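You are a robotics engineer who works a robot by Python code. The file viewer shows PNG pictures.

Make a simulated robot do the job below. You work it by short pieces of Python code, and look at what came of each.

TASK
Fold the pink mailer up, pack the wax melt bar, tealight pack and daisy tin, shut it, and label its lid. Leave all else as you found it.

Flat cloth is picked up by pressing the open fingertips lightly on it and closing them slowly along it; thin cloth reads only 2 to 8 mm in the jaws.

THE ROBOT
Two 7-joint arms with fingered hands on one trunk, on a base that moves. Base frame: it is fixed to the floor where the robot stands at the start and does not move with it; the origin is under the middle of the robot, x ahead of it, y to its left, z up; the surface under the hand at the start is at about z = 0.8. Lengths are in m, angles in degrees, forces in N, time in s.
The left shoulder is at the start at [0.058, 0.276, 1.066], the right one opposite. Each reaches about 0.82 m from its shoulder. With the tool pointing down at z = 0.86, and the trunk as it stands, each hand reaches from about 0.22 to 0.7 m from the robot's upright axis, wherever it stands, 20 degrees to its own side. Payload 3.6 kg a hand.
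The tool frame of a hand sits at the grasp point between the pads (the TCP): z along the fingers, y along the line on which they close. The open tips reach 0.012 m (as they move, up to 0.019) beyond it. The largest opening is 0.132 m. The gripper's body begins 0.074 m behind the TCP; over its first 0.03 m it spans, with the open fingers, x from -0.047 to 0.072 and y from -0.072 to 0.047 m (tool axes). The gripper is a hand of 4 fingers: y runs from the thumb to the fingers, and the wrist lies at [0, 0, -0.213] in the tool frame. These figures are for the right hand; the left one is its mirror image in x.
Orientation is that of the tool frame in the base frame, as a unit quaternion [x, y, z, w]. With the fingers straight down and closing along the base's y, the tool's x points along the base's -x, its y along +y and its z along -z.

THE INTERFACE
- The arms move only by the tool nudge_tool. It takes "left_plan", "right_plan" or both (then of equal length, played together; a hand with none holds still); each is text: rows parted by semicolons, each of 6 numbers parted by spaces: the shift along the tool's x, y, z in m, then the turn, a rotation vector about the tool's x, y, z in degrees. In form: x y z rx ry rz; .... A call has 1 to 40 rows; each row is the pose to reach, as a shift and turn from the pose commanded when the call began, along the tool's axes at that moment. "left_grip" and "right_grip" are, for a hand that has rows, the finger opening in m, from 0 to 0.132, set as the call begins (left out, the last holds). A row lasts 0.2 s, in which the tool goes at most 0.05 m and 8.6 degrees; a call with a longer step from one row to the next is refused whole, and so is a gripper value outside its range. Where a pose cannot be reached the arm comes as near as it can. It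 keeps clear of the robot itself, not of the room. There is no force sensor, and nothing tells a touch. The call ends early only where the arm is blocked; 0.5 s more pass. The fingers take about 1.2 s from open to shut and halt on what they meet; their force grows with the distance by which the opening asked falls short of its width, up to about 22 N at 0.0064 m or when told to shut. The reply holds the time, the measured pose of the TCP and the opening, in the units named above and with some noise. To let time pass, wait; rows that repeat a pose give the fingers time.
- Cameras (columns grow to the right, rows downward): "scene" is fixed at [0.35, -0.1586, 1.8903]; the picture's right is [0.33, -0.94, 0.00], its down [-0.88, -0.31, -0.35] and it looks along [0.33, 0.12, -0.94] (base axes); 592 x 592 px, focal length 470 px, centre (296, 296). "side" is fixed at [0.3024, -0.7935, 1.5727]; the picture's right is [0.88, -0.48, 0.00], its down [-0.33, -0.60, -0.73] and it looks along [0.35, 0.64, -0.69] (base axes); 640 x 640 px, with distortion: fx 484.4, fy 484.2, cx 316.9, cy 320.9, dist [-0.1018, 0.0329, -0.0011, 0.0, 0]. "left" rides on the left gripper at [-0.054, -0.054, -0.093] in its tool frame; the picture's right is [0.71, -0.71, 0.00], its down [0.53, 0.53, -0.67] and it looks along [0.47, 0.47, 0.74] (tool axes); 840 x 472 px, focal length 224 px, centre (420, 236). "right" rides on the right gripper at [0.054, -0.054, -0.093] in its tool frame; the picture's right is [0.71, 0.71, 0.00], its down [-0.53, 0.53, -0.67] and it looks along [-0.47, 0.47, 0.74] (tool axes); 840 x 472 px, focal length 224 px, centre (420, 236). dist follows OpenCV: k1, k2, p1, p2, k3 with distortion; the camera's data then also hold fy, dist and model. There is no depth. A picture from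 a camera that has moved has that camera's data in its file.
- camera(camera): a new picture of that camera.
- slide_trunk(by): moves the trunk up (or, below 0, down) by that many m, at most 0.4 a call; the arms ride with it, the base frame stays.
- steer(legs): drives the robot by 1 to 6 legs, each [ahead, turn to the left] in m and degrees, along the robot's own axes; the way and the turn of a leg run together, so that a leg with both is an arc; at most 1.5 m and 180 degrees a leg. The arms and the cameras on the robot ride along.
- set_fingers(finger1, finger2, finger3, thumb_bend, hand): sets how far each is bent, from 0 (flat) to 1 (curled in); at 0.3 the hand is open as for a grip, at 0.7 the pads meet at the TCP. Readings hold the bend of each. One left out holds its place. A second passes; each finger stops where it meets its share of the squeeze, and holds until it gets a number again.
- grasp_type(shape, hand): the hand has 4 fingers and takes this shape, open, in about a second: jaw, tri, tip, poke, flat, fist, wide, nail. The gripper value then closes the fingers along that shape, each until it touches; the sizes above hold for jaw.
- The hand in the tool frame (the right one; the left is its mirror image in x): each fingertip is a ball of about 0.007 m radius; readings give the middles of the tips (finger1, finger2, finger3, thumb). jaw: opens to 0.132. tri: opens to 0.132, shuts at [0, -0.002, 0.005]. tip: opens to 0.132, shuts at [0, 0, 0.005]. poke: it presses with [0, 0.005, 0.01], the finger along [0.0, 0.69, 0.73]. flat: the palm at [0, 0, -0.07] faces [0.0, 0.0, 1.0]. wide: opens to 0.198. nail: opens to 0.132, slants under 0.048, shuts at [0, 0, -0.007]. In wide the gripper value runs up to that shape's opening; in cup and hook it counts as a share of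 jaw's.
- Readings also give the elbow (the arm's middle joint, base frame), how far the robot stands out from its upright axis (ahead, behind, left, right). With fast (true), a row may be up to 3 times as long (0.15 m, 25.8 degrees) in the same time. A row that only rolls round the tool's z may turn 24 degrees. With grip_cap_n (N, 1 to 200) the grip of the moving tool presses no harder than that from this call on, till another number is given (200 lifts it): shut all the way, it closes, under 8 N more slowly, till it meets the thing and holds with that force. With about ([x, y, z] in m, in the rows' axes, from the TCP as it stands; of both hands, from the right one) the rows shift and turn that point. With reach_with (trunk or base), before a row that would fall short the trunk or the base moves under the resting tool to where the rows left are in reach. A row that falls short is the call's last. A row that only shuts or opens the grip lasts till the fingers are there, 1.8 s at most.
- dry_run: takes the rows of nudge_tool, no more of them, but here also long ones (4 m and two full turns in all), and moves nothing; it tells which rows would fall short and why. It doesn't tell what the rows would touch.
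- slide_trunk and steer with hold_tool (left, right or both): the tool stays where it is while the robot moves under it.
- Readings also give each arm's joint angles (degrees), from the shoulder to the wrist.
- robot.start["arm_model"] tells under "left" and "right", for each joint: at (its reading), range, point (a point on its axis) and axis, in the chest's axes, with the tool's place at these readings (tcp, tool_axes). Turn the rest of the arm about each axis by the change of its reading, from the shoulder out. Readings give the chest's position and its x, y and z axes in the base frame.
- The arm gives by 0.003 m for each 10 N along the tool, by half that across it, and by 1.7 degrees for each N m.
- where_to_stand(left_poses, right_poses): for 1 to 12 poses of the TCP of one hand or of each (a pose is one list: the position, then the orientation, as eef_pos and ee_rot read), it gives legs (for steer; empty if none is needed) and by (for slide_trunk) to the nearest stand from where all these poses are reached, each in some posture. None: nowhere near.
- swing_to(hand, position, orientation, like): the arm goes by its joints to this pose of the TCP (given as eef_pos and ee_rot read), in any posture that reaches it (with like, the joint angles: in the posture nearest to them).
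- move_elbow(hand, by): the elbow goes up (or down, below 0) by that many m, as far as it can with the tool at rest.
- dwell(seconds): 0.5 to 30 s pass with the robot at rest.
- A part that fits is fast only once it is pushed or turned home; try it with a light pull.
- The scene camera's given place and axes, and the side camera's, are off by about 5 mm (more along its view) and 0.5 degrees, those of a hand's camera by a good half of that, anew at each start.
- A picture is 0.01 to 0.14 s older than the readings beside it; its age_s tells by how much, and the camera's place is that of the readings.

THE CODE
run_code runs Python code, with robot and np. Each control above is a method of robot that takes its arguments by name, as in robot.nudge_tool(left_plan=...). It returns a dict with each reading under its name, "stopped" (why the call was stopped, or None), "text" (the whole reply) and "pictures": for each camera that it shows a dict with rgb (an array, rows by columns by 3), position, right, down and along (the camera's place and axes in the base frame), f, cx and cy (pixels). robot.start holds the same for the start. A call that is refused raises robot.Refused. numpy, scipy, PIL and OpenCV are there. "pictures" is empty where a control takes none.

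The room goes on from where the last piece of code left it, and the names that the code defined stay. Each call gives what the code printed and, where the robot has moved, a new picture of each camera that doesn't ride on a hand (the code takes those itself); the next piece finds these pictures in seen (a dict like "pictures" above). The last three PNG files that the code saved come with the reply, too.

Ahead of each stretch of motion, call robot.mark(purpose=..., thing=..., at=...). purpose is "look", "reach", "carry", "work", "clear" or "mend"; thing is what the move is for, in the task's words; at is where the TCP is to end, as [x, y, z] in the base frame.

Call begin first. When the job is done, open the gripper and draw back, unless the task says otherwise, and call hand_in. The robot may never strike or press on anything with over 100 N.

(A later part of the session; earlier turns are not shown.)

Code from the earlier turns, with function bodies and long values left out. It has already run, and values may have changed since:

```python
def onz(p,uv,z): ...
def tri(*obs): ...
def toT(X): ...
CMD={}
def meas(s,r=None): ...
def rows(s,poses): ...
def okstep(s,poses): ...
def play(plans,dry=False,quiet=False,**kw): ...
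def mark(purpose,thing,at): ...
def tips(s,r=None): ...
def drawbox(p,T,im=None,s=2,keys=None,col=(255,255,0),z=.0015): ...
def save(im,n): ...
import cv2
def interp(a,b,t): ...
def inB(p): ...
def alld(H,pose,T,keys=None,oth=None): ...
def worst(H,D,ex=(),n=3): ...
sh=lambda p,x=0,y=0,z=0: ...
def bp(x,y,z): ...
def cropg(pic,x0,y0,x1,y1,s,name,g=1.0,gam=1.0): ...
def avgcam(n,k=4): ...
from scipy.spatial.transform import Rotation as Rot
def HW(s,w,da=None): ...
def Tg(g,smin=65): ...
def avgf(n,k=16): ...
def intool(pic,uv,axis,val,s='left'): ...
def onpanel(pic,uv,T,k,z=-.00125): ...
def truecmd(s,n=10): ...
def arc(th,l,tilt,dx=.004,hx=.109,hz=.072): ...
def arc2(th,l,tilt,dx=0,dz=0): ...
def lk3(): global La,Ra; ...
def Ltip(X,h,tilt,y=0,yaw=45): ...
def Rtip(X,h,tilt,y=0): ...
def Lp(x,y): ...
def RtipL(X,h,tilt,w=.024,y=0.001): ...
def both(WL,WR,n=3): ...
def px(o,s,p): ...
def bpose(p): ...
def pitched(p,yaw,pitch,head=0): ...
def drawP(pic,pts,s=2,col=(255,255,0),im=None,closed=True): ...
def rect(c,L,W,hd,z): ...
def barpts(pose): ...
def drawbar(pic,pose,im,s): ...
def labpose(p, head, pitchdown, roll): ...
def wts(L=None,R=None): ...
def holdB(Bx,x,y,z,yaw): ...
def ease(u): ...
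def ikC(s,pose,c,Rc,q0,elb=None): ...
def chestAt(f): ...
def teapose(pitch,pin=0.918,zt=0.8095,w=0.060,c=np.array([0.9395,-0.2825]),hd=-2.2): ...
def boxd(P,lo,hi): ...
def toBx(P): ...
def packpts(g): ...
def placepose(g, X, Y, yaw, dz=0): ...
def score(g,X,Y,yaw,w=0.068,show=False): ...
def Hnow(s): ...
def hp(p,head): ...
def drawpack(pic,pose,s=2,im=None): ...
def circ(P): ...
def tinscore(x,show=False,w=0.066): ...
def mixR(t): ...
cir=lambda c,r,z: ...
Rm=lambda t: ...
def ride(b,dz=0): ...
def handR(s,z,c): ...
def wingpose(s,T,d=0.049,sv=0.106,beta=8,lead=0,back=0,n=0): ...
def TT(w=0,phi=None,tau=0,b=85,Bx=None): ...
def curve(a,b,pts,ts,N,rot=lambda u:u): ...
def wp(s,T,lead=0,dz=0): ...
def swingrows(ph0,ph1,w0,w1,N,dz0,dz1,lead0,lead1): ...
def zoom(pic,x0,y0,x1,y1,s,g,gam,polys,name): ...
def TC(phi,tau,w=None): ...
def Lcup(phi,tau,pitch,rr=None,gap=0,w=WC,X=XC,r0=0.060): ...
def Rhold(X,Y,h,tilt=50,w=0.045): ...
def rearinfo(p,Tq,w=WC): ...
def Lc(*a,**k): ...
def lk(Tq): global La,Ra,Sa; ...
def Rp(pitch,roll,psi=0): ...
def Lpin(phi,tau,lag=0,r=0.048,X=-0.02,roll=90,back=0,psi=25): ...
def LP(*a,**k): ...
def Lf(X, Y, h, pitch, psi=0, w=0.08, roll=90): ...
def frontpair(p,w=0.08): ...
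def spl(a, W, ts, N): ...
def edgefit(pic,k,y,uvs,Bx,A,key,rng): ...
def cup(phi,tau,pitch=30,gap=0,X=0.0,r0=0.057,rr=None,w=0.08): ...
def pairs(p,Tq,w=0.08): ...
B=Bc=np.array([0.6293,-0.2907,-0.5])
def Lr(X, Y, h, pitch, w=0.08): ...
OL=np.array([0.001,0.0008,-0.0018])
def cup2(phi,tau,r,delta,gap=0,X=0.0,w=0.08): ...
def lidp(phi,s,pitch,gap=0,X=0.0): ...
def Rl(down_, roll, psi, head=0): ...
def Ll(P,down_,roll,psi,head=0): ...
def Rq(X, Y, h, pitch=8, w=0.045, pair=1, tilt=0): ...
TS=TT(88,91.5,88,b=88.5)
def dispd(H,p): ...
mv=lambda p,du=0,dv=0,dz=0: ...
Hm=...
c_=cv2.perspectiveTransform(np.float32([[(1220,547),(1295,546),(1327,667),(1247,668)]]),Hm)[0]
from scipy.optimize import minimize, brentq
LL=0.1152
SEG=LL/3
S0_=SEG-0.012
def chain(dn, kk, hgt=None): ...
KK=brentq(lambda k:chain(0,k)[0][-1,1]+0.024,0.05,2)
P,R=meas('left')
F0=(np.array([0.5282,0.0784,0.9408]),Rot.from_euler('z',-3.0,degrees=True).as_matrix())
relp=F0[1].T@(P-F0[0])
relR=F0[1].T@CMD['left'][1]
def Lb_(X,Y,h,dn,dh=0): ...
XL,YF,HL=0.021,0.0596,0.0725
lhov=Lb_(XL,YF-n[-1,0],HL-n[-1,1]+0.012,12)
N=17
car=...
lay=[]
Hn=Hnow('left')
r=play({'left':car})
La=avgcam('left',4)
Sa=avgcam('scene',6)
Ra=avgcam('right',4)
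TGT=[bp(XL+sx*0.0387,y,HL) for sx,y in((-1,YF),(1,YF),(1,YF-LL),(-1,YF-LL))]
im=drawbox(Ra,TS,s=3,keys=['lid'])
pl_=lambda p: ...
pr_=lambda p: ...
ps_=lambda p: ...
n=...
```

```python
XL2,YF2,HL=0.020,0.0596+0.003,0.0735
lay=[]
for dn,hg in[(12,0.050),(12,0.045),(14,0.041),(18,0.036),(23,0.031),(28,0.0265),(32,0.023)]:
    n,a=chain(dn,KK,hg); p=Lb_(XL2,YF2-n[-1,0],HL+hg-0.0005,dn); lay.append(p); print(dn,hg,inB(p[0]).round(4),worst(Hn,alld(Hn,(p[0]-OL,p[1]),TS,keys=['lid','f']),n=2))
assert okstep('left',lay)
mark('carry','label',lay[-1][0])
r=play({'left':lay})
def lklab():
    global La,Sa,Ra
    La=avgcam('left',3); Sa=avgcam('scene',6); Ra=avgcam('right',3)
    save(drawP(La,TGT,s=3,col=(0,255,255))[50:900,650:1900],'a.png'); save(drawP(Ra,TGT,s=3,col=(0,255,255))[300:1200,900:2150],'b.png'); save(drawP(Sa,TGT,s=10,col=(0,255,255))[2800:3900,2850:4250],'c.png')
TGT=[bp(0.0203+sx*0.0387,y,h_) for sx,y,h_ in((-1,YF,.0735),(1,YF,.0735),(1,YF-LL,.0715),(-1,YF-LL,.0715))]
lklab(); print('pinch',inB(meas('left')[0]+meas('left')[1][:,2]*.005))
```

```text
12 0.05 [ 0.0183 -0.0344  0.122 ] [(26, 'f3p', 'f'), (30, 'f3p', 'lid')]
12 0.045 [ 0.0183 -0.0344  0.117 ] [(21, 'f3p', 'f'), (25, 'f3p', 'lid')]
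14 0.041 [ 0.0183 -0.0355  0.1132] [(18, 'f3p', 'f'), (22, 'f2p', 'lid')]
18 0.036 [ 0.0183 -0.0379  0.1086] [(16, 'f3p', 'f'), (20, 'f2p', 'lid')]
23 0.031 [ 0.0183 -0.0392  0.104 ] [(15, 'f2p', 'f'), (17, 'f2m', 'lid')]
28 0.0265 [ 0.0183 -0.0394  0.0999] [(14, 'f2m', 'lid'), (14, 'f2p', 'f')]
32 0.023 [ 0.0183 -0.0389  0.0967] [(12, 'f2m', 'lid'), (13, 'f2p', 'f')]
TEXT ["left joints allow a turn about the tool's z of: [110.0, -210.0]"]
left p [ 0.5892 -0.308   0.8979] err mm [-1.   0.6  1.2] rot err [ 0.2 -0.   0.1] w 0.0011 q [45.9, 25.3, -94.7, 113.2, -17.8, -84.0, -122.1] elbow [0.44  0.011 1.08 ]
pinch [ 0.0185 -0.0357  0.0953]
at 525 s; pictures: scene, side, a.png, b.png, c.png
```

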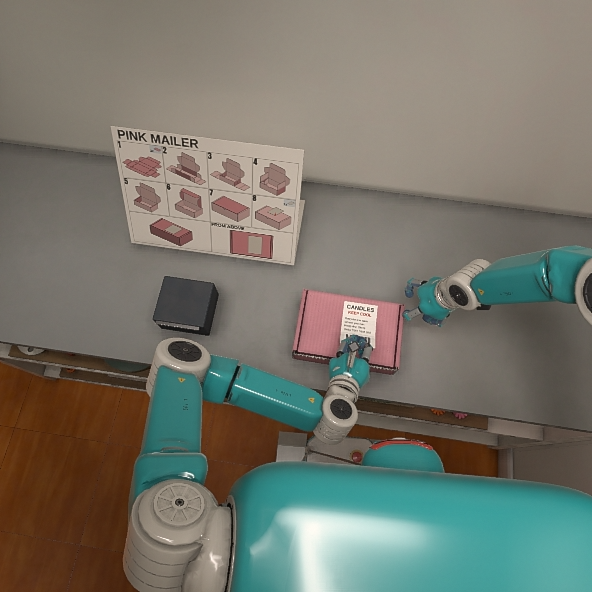

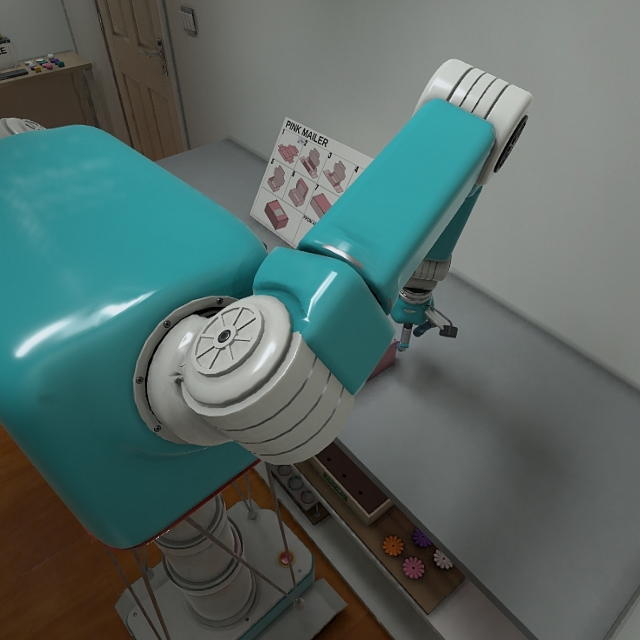

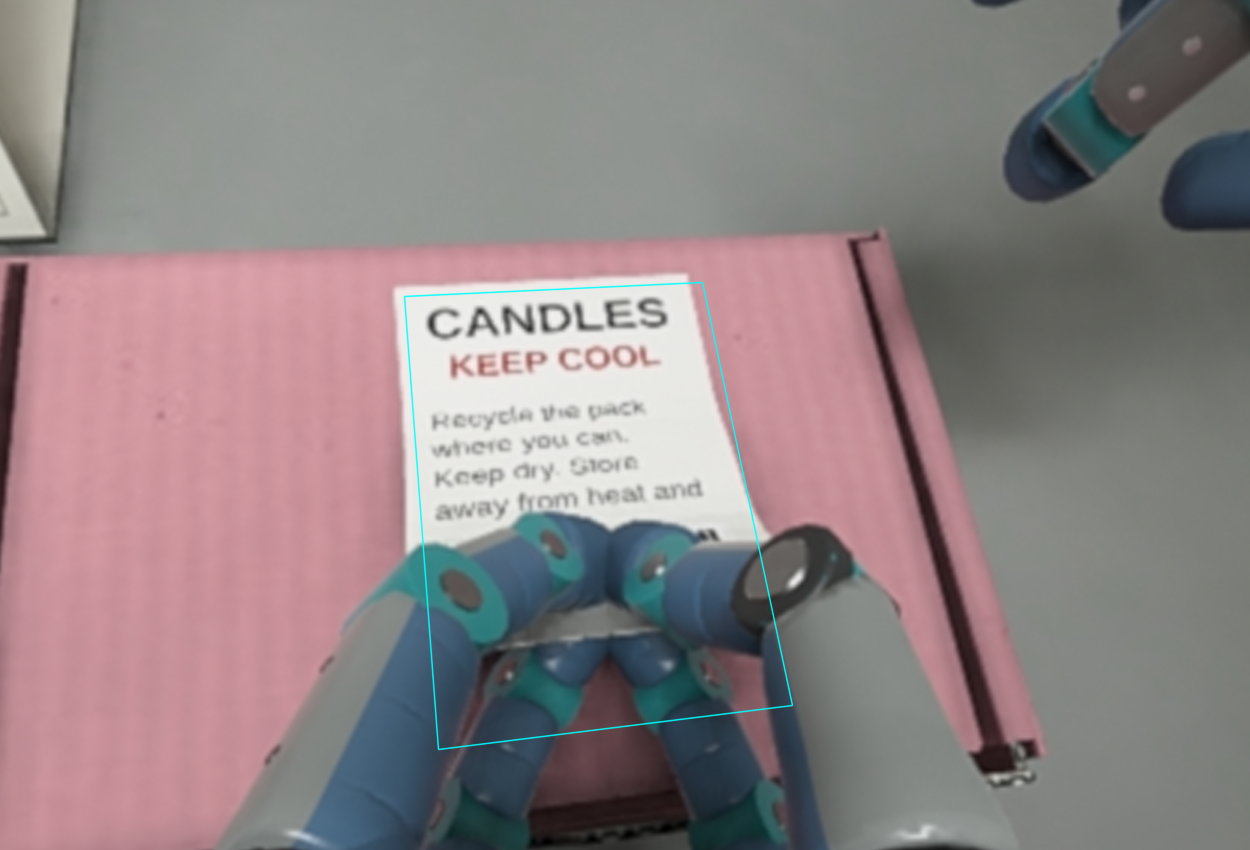

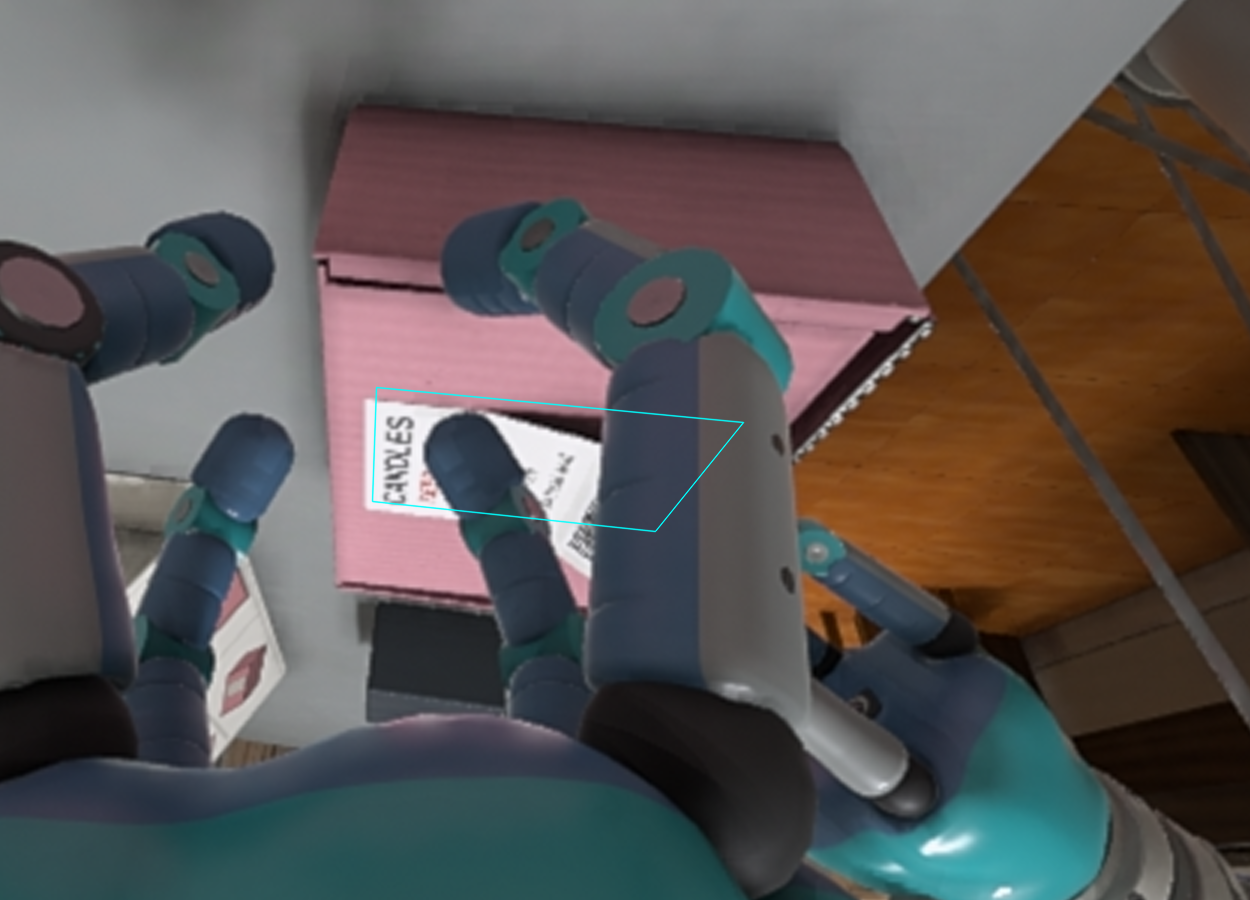

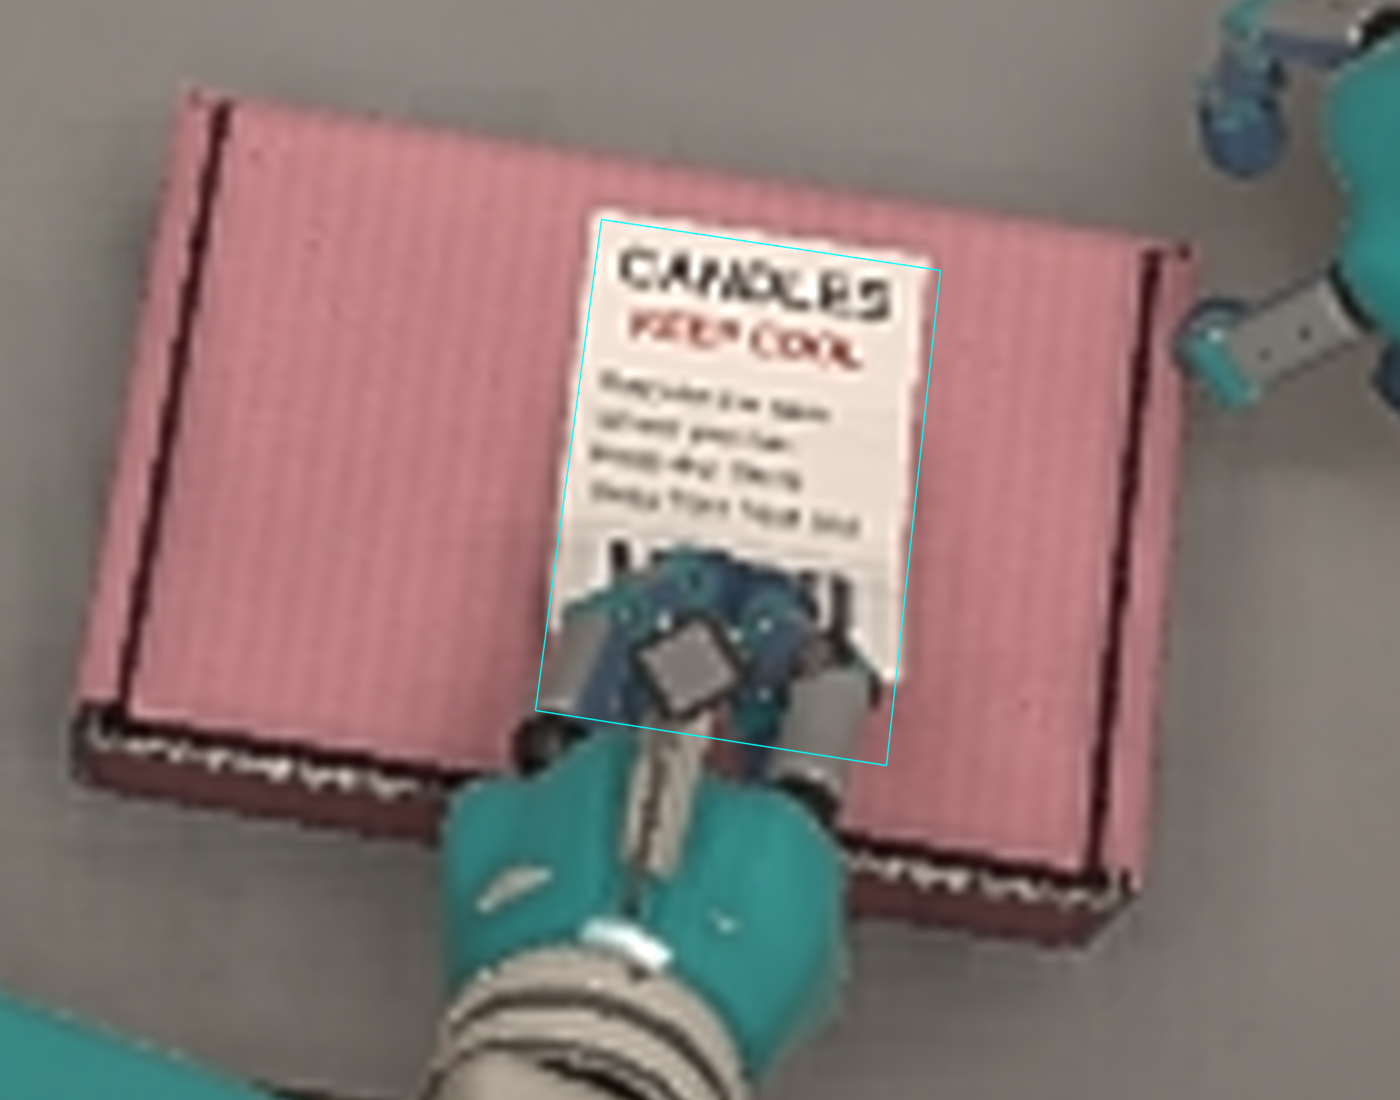

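```python
XC_=0.0185
rp1=Rq(XC_,0.041,0.088,8); rp2=Rq(XC_,0.041,0.0785,8)
N=10; rseq=curve(CMD['right'],rp1,[Rq(0.045,0.040,0.108,8)[0]],[0,.68,1],N,rot=lambda u:u/0.8)+[interp(rp1,rp2,.55),rp2]
HR=Hnow('right')
for p in rseq: print(inB(p[0]).round(3),worst(HR,alld(HR,p,TS,keys=['lid','sR'],oth=(Hnow('left'),meas('left'))),n=3))
print(okstep('right',rseq)); print(robot.dry_run(right_plan=rows('right',rseq))['text'])
```

```text
[0.125 0.056 0.133] [(47, 'f1tip', 'sR'), (49, 'f2tip', 'lid'), (81, 'f2p', 'other')]
[0.112 0.056 0.132] [(41, 'f1tip', 'sR'), (47, 'f2tip', 'lid'), (73, 'f2p', 'other')]
[0.096 0.057 0.13 ] [(37, 'f1tip', 'sR'), (40, 'f1tip', 'lid'), (65, 'f2p', 'other')]
[0.08  0.058 0.126] [(36, 'f1tip', 'lid'), (36, 'f1tip', 'sR'), (59, 'f2m', 'other')]
[0.065 0.059 0.122] [(33, 'f1tip', 'lid'), (38, 'f1tip', 'sR'), (55, 'f2m', 'other')]
[0.051 0.06  0.118] [(29, 'f1tip', 'lid'), (44, 'f1tip', 'sR'), (52, 'f2m', 'other')]
[0.039 0.06  0.113] [(25, 'f1tip', 'lid'), (48, 'f2m', 'other'), (50, 'f1tip', 'sR')]
[0.03  0.061 0.107] [(19, 'f1tip', 'lid'), (47, 'f2p', 'other'), (54, 'f1m', 'sR')]
[0.023 0.061 0.101] [(13, 'f1tip', 'lid'), (46, 'f2p', 'other'), (56, 'f1m', 'sR')]
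[0.019 0.061 0.096] [(8, 'f1tip', 'lid'), (47, 'f2p', 'other'), (58, 'f1m', 'sR')]
[0.019 0.061 0.091] [(3, 'f1tip', 'lid'), (46, 'f2p', 'other'), (56, 'f1m', 'sR')]
[0.019 0.061 0.086] [(-2, 'f1tip', 'lid'), (45, 'f2p', 'other'), (55, 'f1m', 'sR')]
True
every row is in reach
right fingertips at the last pose, as now bent (base frame): [[0.72, -0.202, 0.878], [0.712, -0.161, 0.878], [0.752, -0.154, 0.883], [0.76, -0.195, 0.883]]
at 525 s; pictures: scene, side
```

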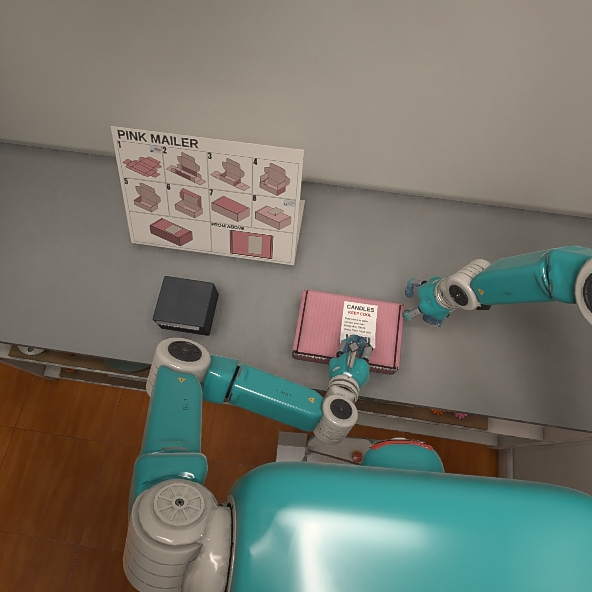

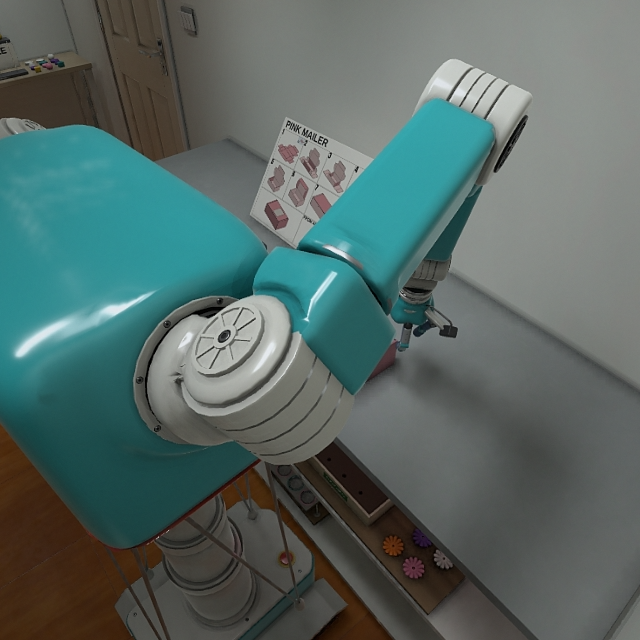

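```python
mark('work','label',rseq[-1][0])
r=play({'right':rseq}); print([inB(t).round(4) for t in tips('right')]); lklab()
```

```text
TEXT ["right joints allow a turn about the tool's z of: [50.0, -290.0]"]
right p [ 0.691  -0.3078  0.889 ] err mm [0.9 2.  2.6] rot err [0.3 0.  0.1] w 0.0467 q [91.4, 3.0, -113.9, 59.0, -78.5, 51.7, 122.3] elbow [ 0.559 -0.528  1.262]
[array([0.0376, 0.0415, 0.0807]), array([-0.0036,  0.0423,  0.0811]), array([-0.0047,  0.0827,  0.0872]), array([0.0377, 0.0829, 0.0874])]
at 529 s; pictures: scene, side, a.png, b.png, c.png
```

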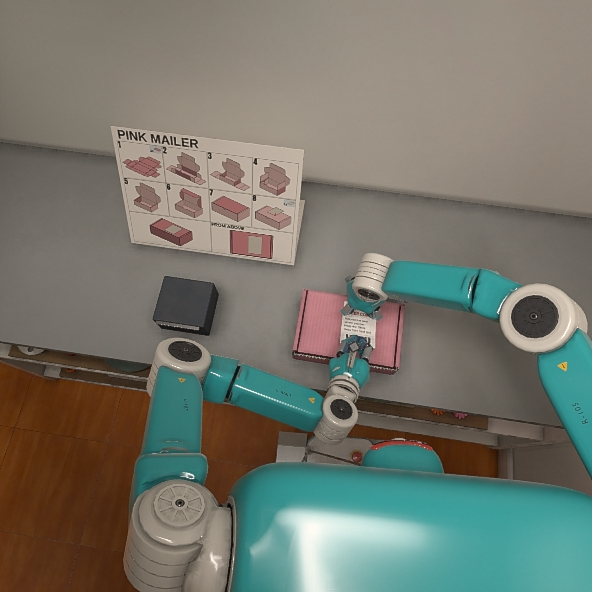

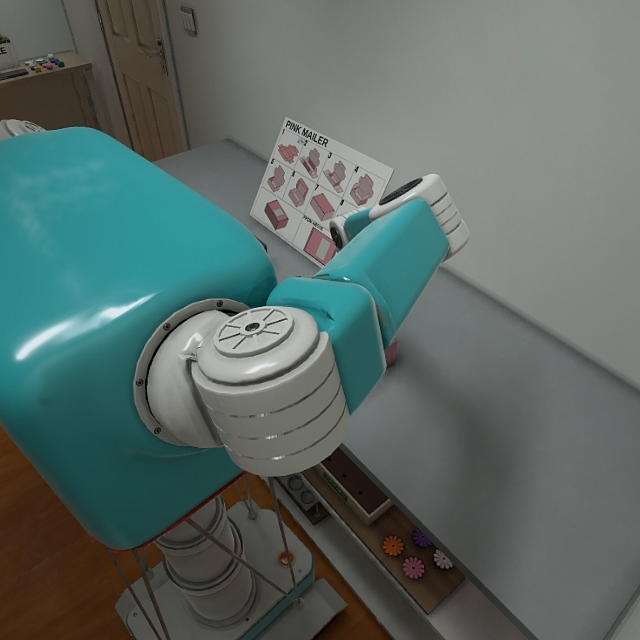

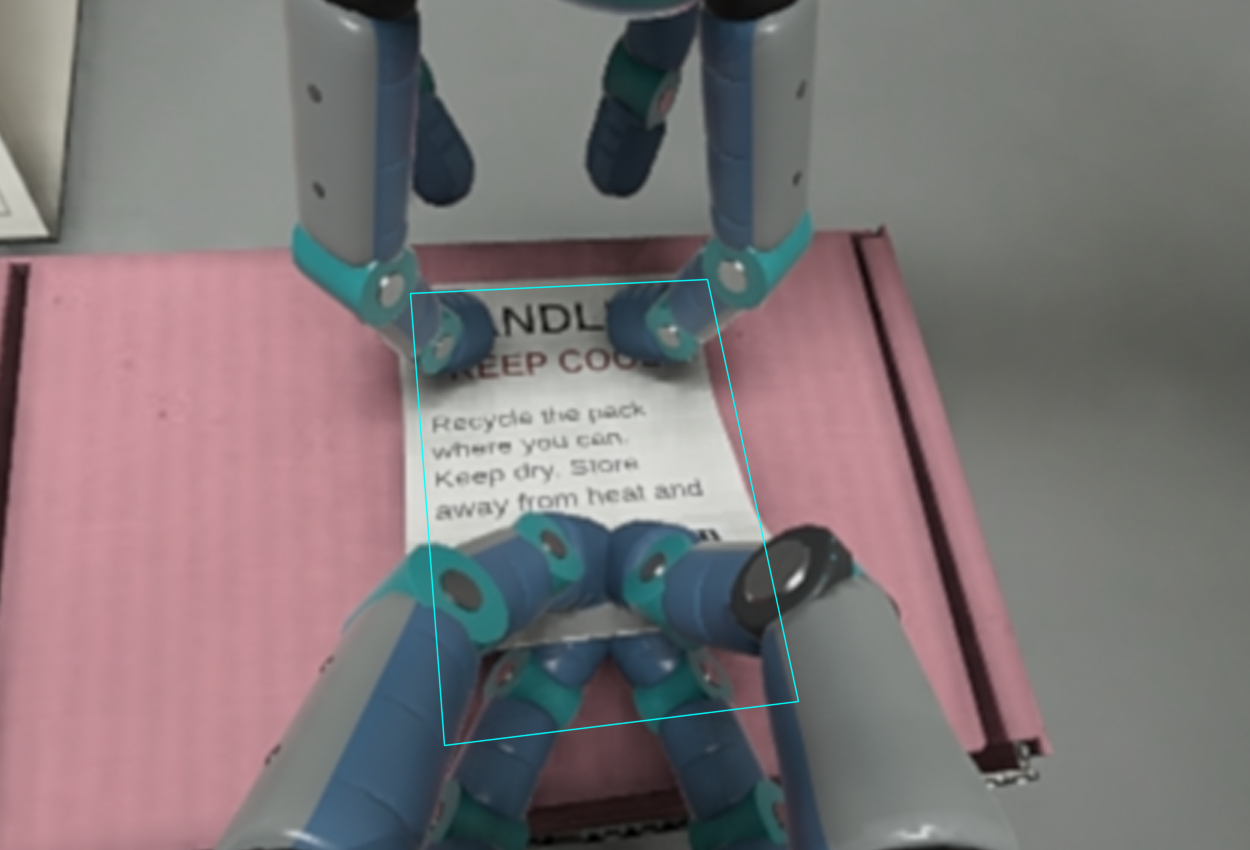

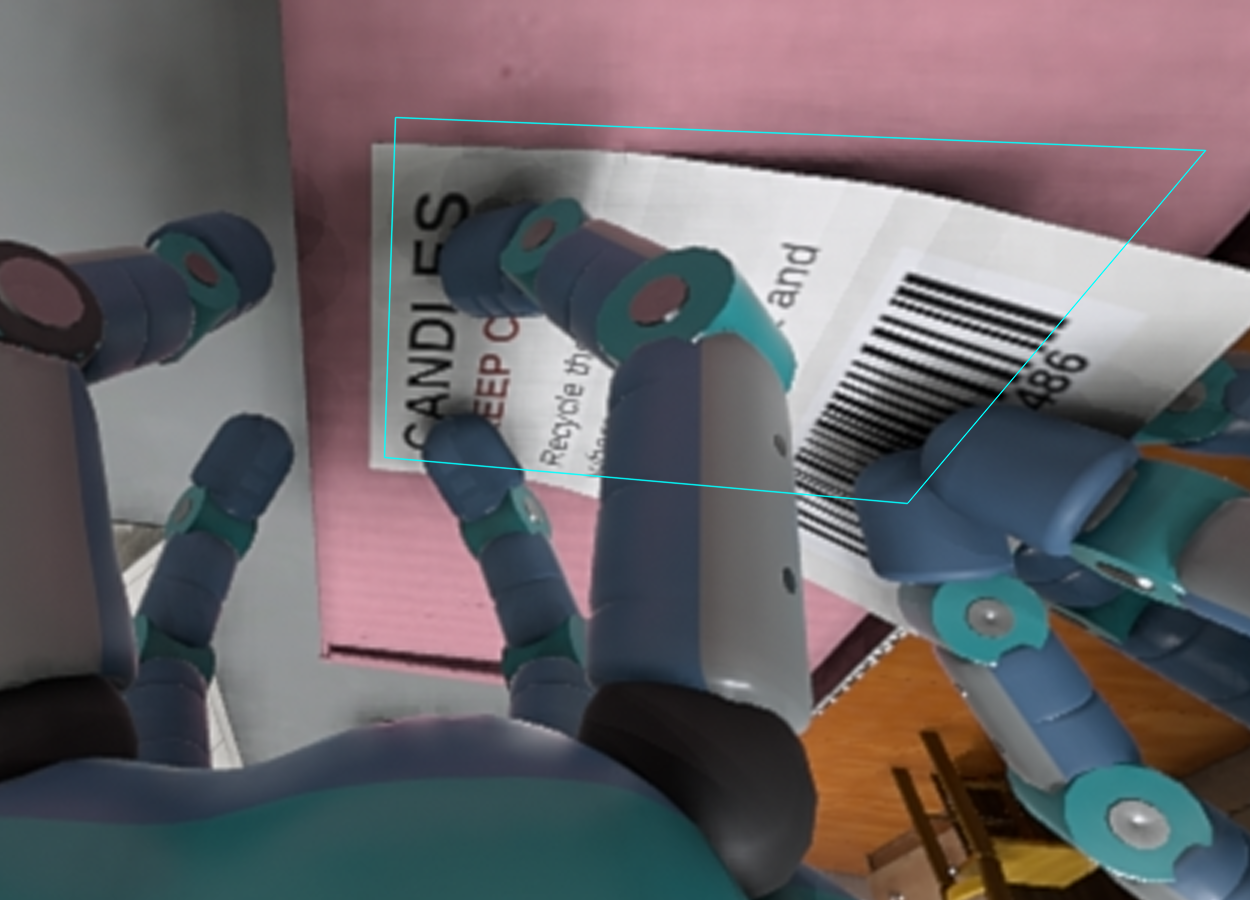

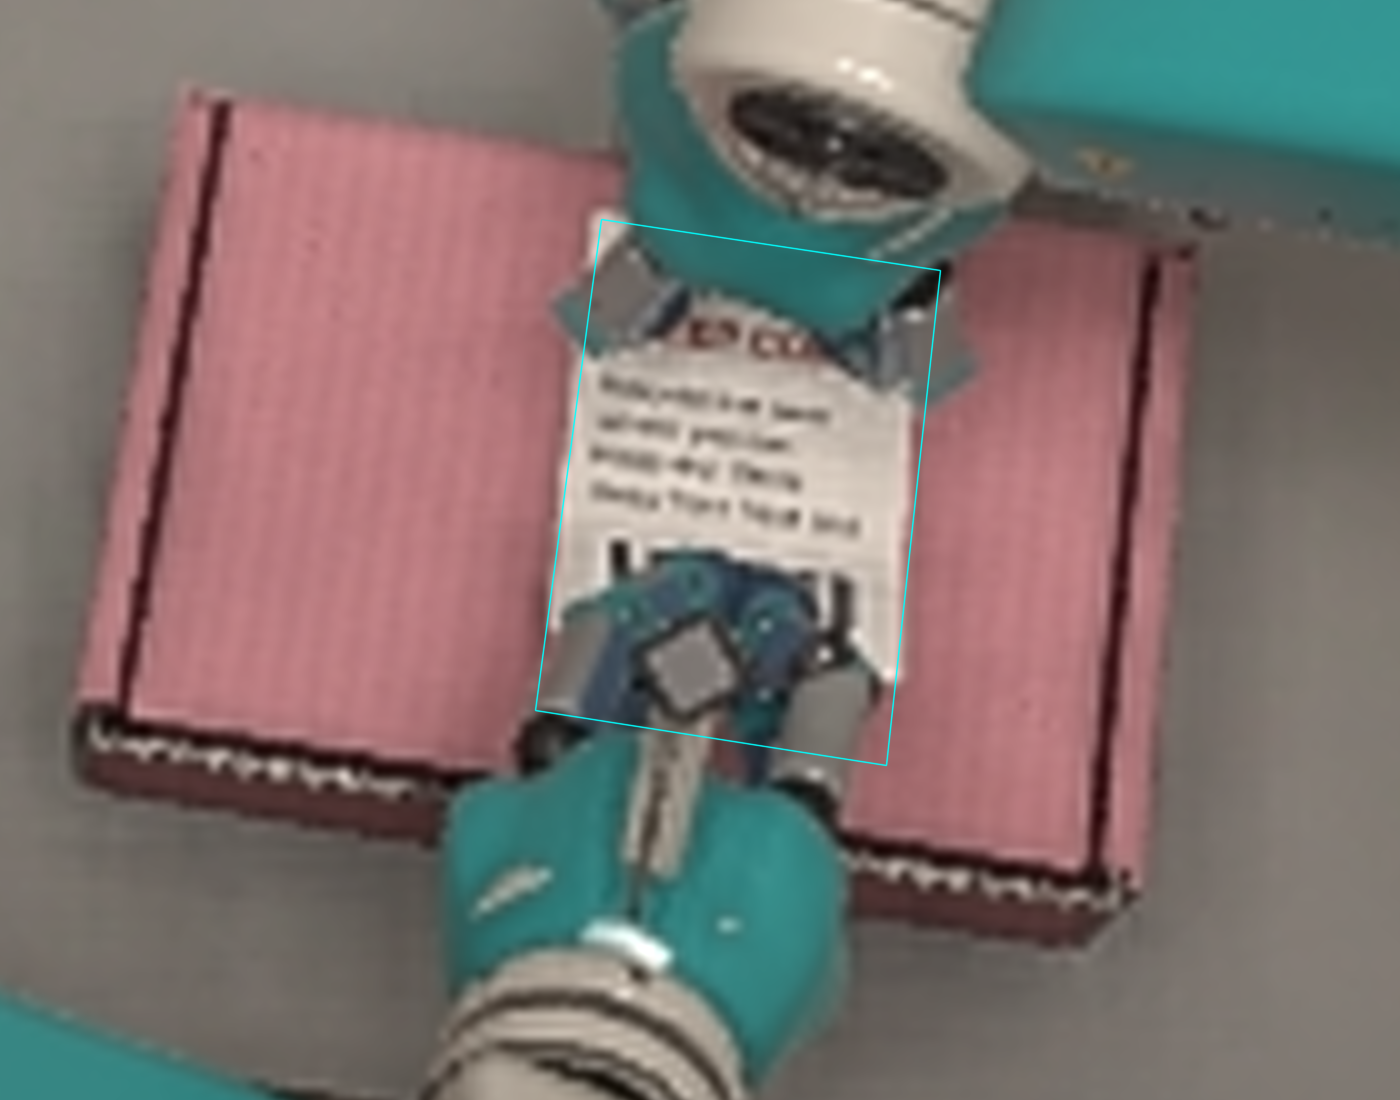

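```python
p0=CMD['left']
seq=[sh(p0,z=0.0005),sh(p0,y=-0.001,z=0.0015),sh(p0,y=-0.005,z=0.003),sh(p0,y=-0.014,z=0.005),sh(p0,y=-0.026,z=0.008),sh(p0,y=-0.039,z=0.013),sh(p0,y=-0.050,x=-0.004,z=0.021)]
H2=HW('left',0.02)
print([worst(H2,alld(H2,(p[0]-OL,p[1]),TS,keys=['lid','f']),n=1)[0] for p in seq])
mark('clear','label',seq[-1][0])
r=play({'left':seq},left_grip=0.02); print([inB(t).round(4) for t in tips('right')[:2]]); lklab()
```

```text
[(5, 'f2m', 'lid'), (6, 'f2m', 'lid'), (8, 'f2m', 'f'), (8, 'f2m', 'f'), (10, 'f2m', 'f'), (17, 'f2d', 'f'), (27, 'f2tip', 'f')]
TEXT ["left joints allow a turn about the tool's z of: [110.0, -230.0]"]
left p [ 0.5402 -0.306   0.9178] err mm [-0.1 -1.8  0.1] rot err [ 0.2 -0.2  0. ] w 0.0196 q [43.8, 24.9, -97.2, 122.3, -21.1, -93.7, -123.9] elbow [0.43  0.008 1.066]
[array([0.0366, 0.0401, 0.0824]), array([-0.006 ,  0.039 ,  0.0825])]
at 532 s; pictures: scene, side, a.png, b.png, c.png
```

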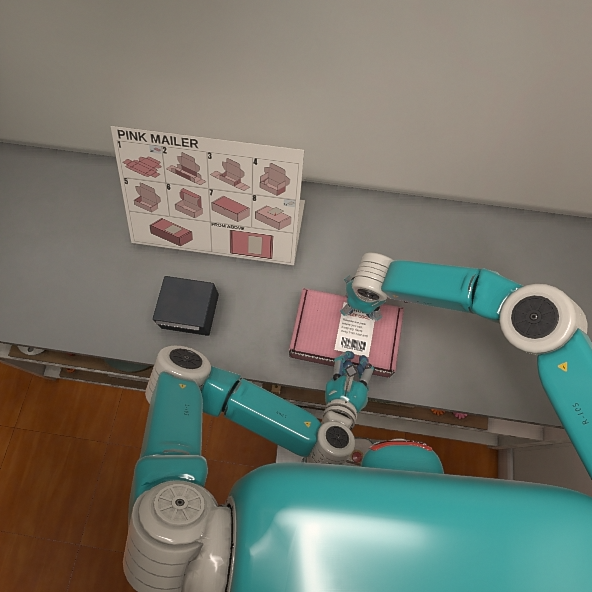

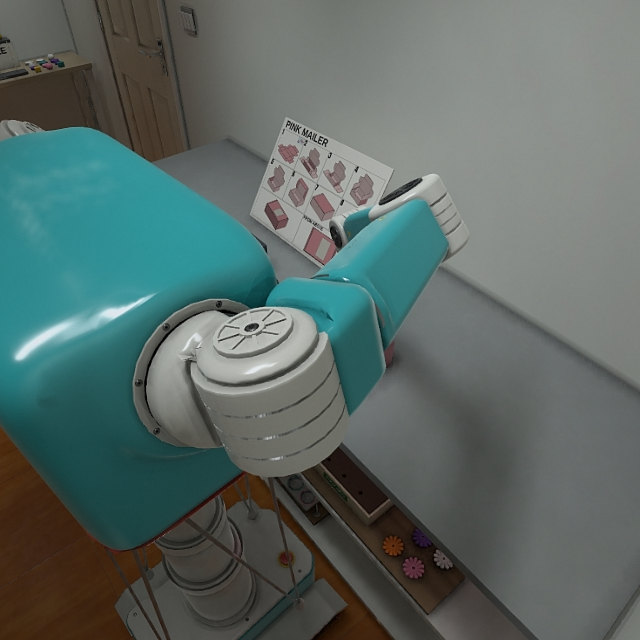

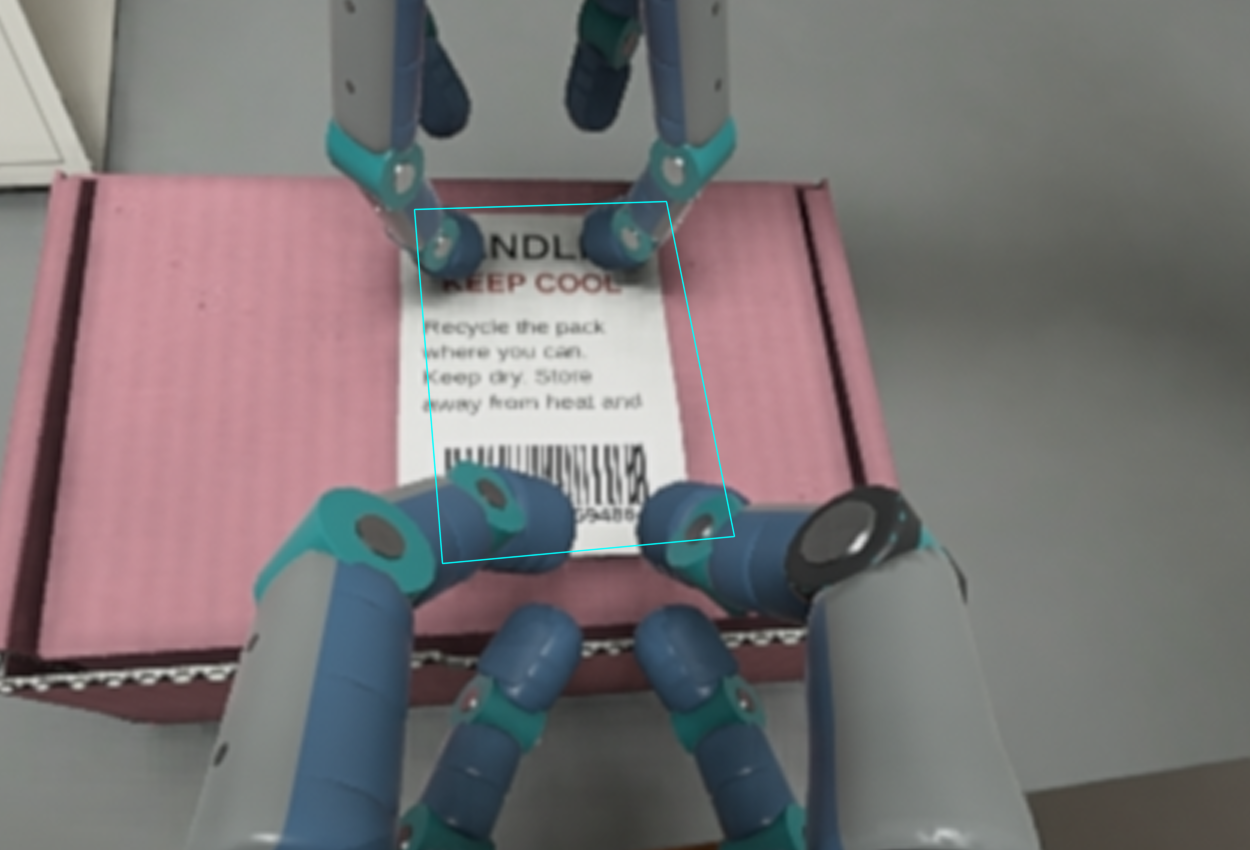

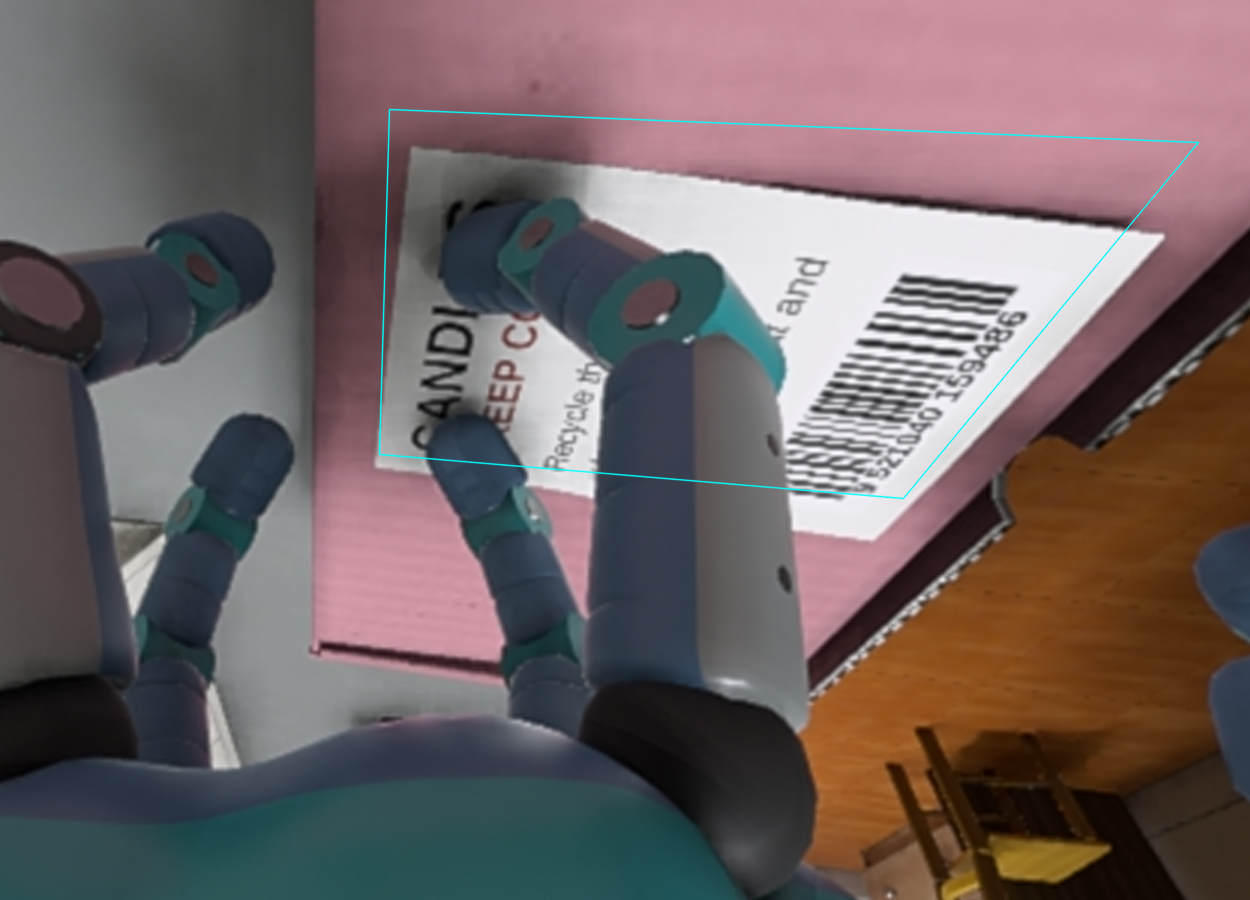

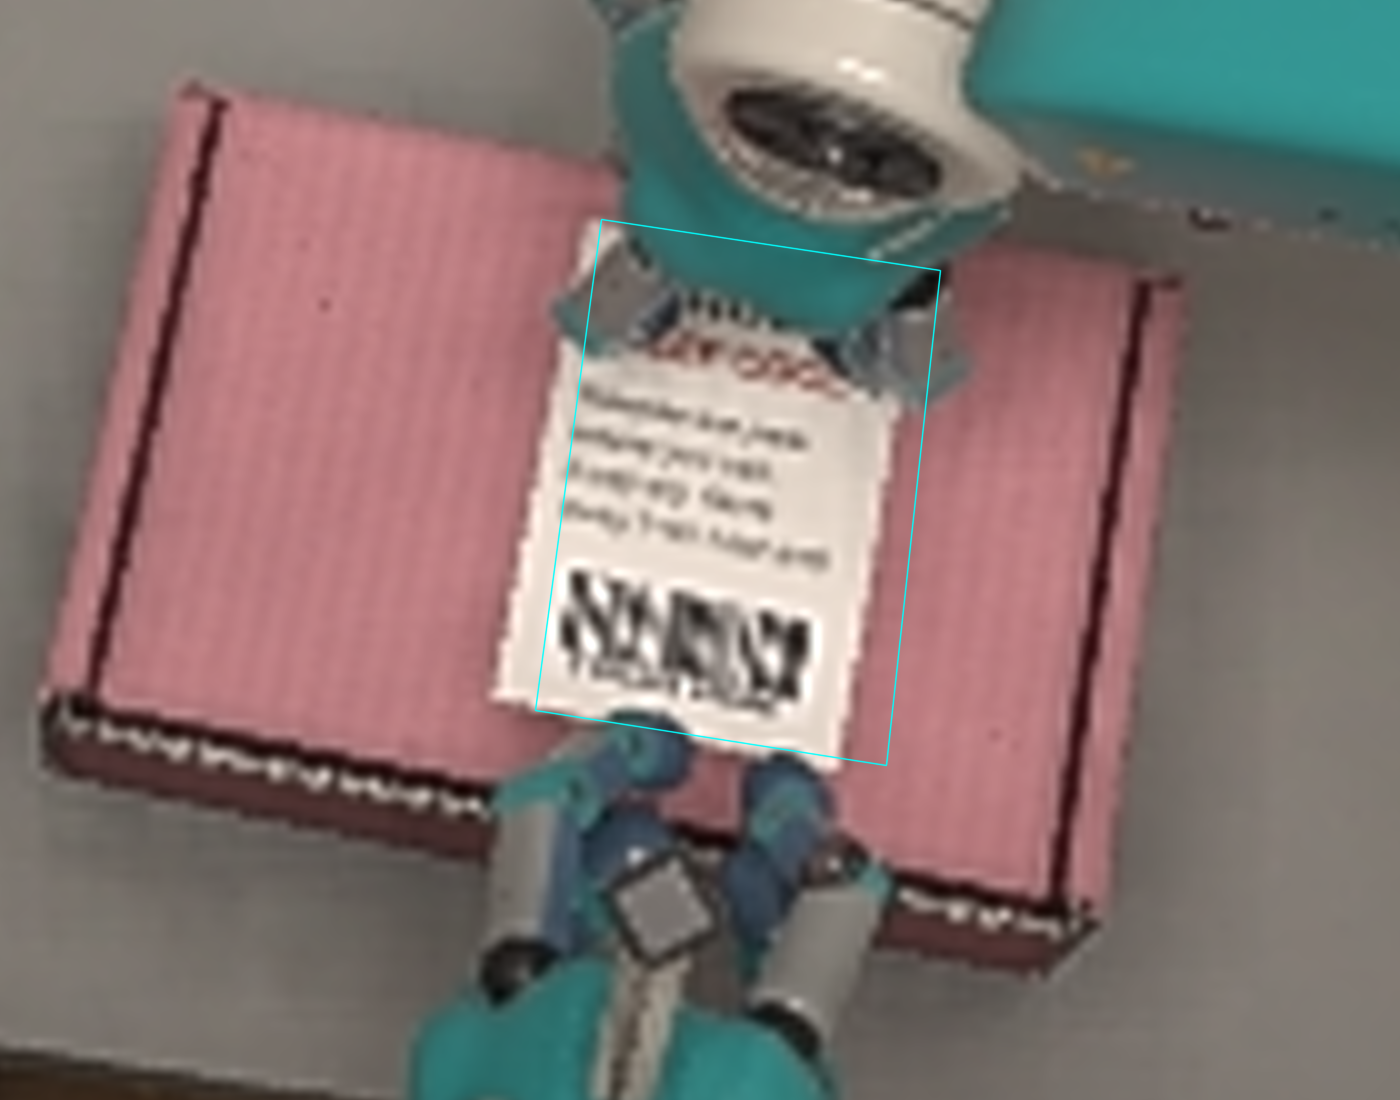

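```python
ps_=lambda p:(285+p[0]/10-.5,280+p[1]/10-.5)
Lc_=np.array([toT(onz(Sa,ps_(p),z)) for p,z in(((222,102),.8735),((1140,275),.8735),((1050,900),.871),((98,705),.871))])
ex=((Lc_[1]-Lc_[0])+(Lc_[2]-Lc_[3]))[:2]; hd=np.degrees(np.arctan2(ex[0],-ex[1])); cen=Lc_.mean(0); print(cen,hd)
B=Bc=np.array([cen[0]-0.002,cen[1]-0.0005,hd]); TS=TT(88,91.5,88,b=88.5)
print([inB(x).round(4) for x in Lc_])
Lq=[inB(toT(onz(Sa,ps_(p),z))).round(4) for p,z in(((588,222),.874),((832,770),.874),((493,697),.874))]; print(Lq)
XC_=0.018
lift=Rq(XC_,0.034,0.094,6); patA=Rq(XC_,-0.016,0.0745,1,pair=0)
rs=[sh(CMD['right'],z=0.005),sh(CMD['right'],z=0.011,y=-0.002)]
a_=rs[-1]; b_=Rq(XC_,-0.016,0.087,1,pair=0)
rs+=[ (interp(a_,b_,t)[0]+np.array([0,0,dz]),interp(a_,b_,t)[1]) for t,dz in((.15,.004),(.35,.007),(.57,.008),(.78,.007),(.94,.004),(1,0))]+[interp(b_,patA,.45),interp(b_,patA,.8),patA]
lend=(np.array([0.50,-0.13,0.99]),Rl(40,180,10))
ls=curve(CMD['left'],lend,[np.array([0.515,-0.26,0.95])],[0,.38,1],len(rs))
HR=Hnow('right'); H6=HW('left',0.06)
for a,b in zip(ls,rs): print(inB(b[0]).round(3),worst(HR,alld(HR,b,TS,keys=['lid'],oth=(H6,a)),n=2),worst(H6,alld(H6,a,TS,keys=['lid','f']),n=1))
print(okstep('left',ls),okstep('right',rs)); print(robot.dry_run(left_plan=rows('left',ls),right_plan=rows('right',rs))['text'])
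```

```text
[ 0.627  -0.2857  0.8722] -2.9380966116000105
[array([-0.1066,  0.0739,  0.0735]), array([0.1053, 0.0746, 0.0735]), array([ 0.1048, -0.0707,  0.071 ]), array([-0.106, -0.07 ,  0.071])]
[array([-0.0194,  0.0618,  0.074 ]), array([ 0.054 , -0.0526,  0.074 ]), array([-0.0213, -0.0515,  0.074 ])]
[0.02  0.066 0.091] [(3, 'f2tip', 'lid'), (76, 'f2tip', 'table')] [(21, 'f2tip', 'f')]
[0.02  0.064 0.097] [(9, 'f2tip', 'lid'), (82, 'f2p', 'other')] [(30, 'f2tip', 'f')]
[0.02  0.052 0.101] [(13, 'f2tip', 'lid'), (77, 'palm', 'other')] [(41, 'f2tip', 'f')]
[0.019 0.036 0.102] [(15, 'f2tip', 'lid'), (68, 'palm', 'other')] [(53, 'f2tip', 'f')]
[0.019 0.018 0.102] [(16, 'f2tip', 'lid'), (59, 'palm', 'other')] [(63, 'f2tip', 'f')]
[0.018 0.002 0.1  ] [(15, 'f2tip', 'lid'), (55, 'palm', 'other')] [(72, 'f2tip', 'f')]
[ 0.018 -0.011  0.096] [(12, 'f2tip', 'lid'), (56, 'palm', 'other')] [(81, 'f2tip', 'f')]
[ 0.018 -0.016  0.092] [(8, 'f2tip', 'lid'), (70, 'palm', 'other')] [(90, 'f2tip', 'f')]
[ 0.018 -0.016  0.086] [(2, 'f2tip', 'lid'), (73, 'f2tip', 'table')] [(99, 'f2tip', 'f')]
[ 0.018 -0.016  0.082] [(-2, 'f2tip', 'lid'), (69, 'f2tip', 'table')] [(108, 'f3tip', 'f')]
[ 0.018 -0.016  0.079] [(-4, 'f2tip', 'lid'), (66, 'f2tip', 'table')] [(112, 'f3tip', 'f')]
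True True
left hand would fall short: row 6, 7, 8, 9, 10, 11 (row 6: the arm would meet the robot's body; short by 0.015 m and 1.0 degrees; the last pose is in reach with the trunk moved by 0.05 m; with reach_with the robot looks for a place from which the rows are in reach)
left fingertips at the last pose, as now bent (base frame): [[0.526, -0.024, 0.996], [0.51, -0.027, 0.978], [0.512, -0.051, 0.98], [0.527, -0.048, 0.999]]
right fingertips at the last pose, as now bent (base frame): [[0.636, -0.21, 0.872], [0.63, -0.169, 0.872], [0.671, -0.164, 0.874], [0.677, -0.205, 0.874]]
at 532 s; pictures: scene, side
```

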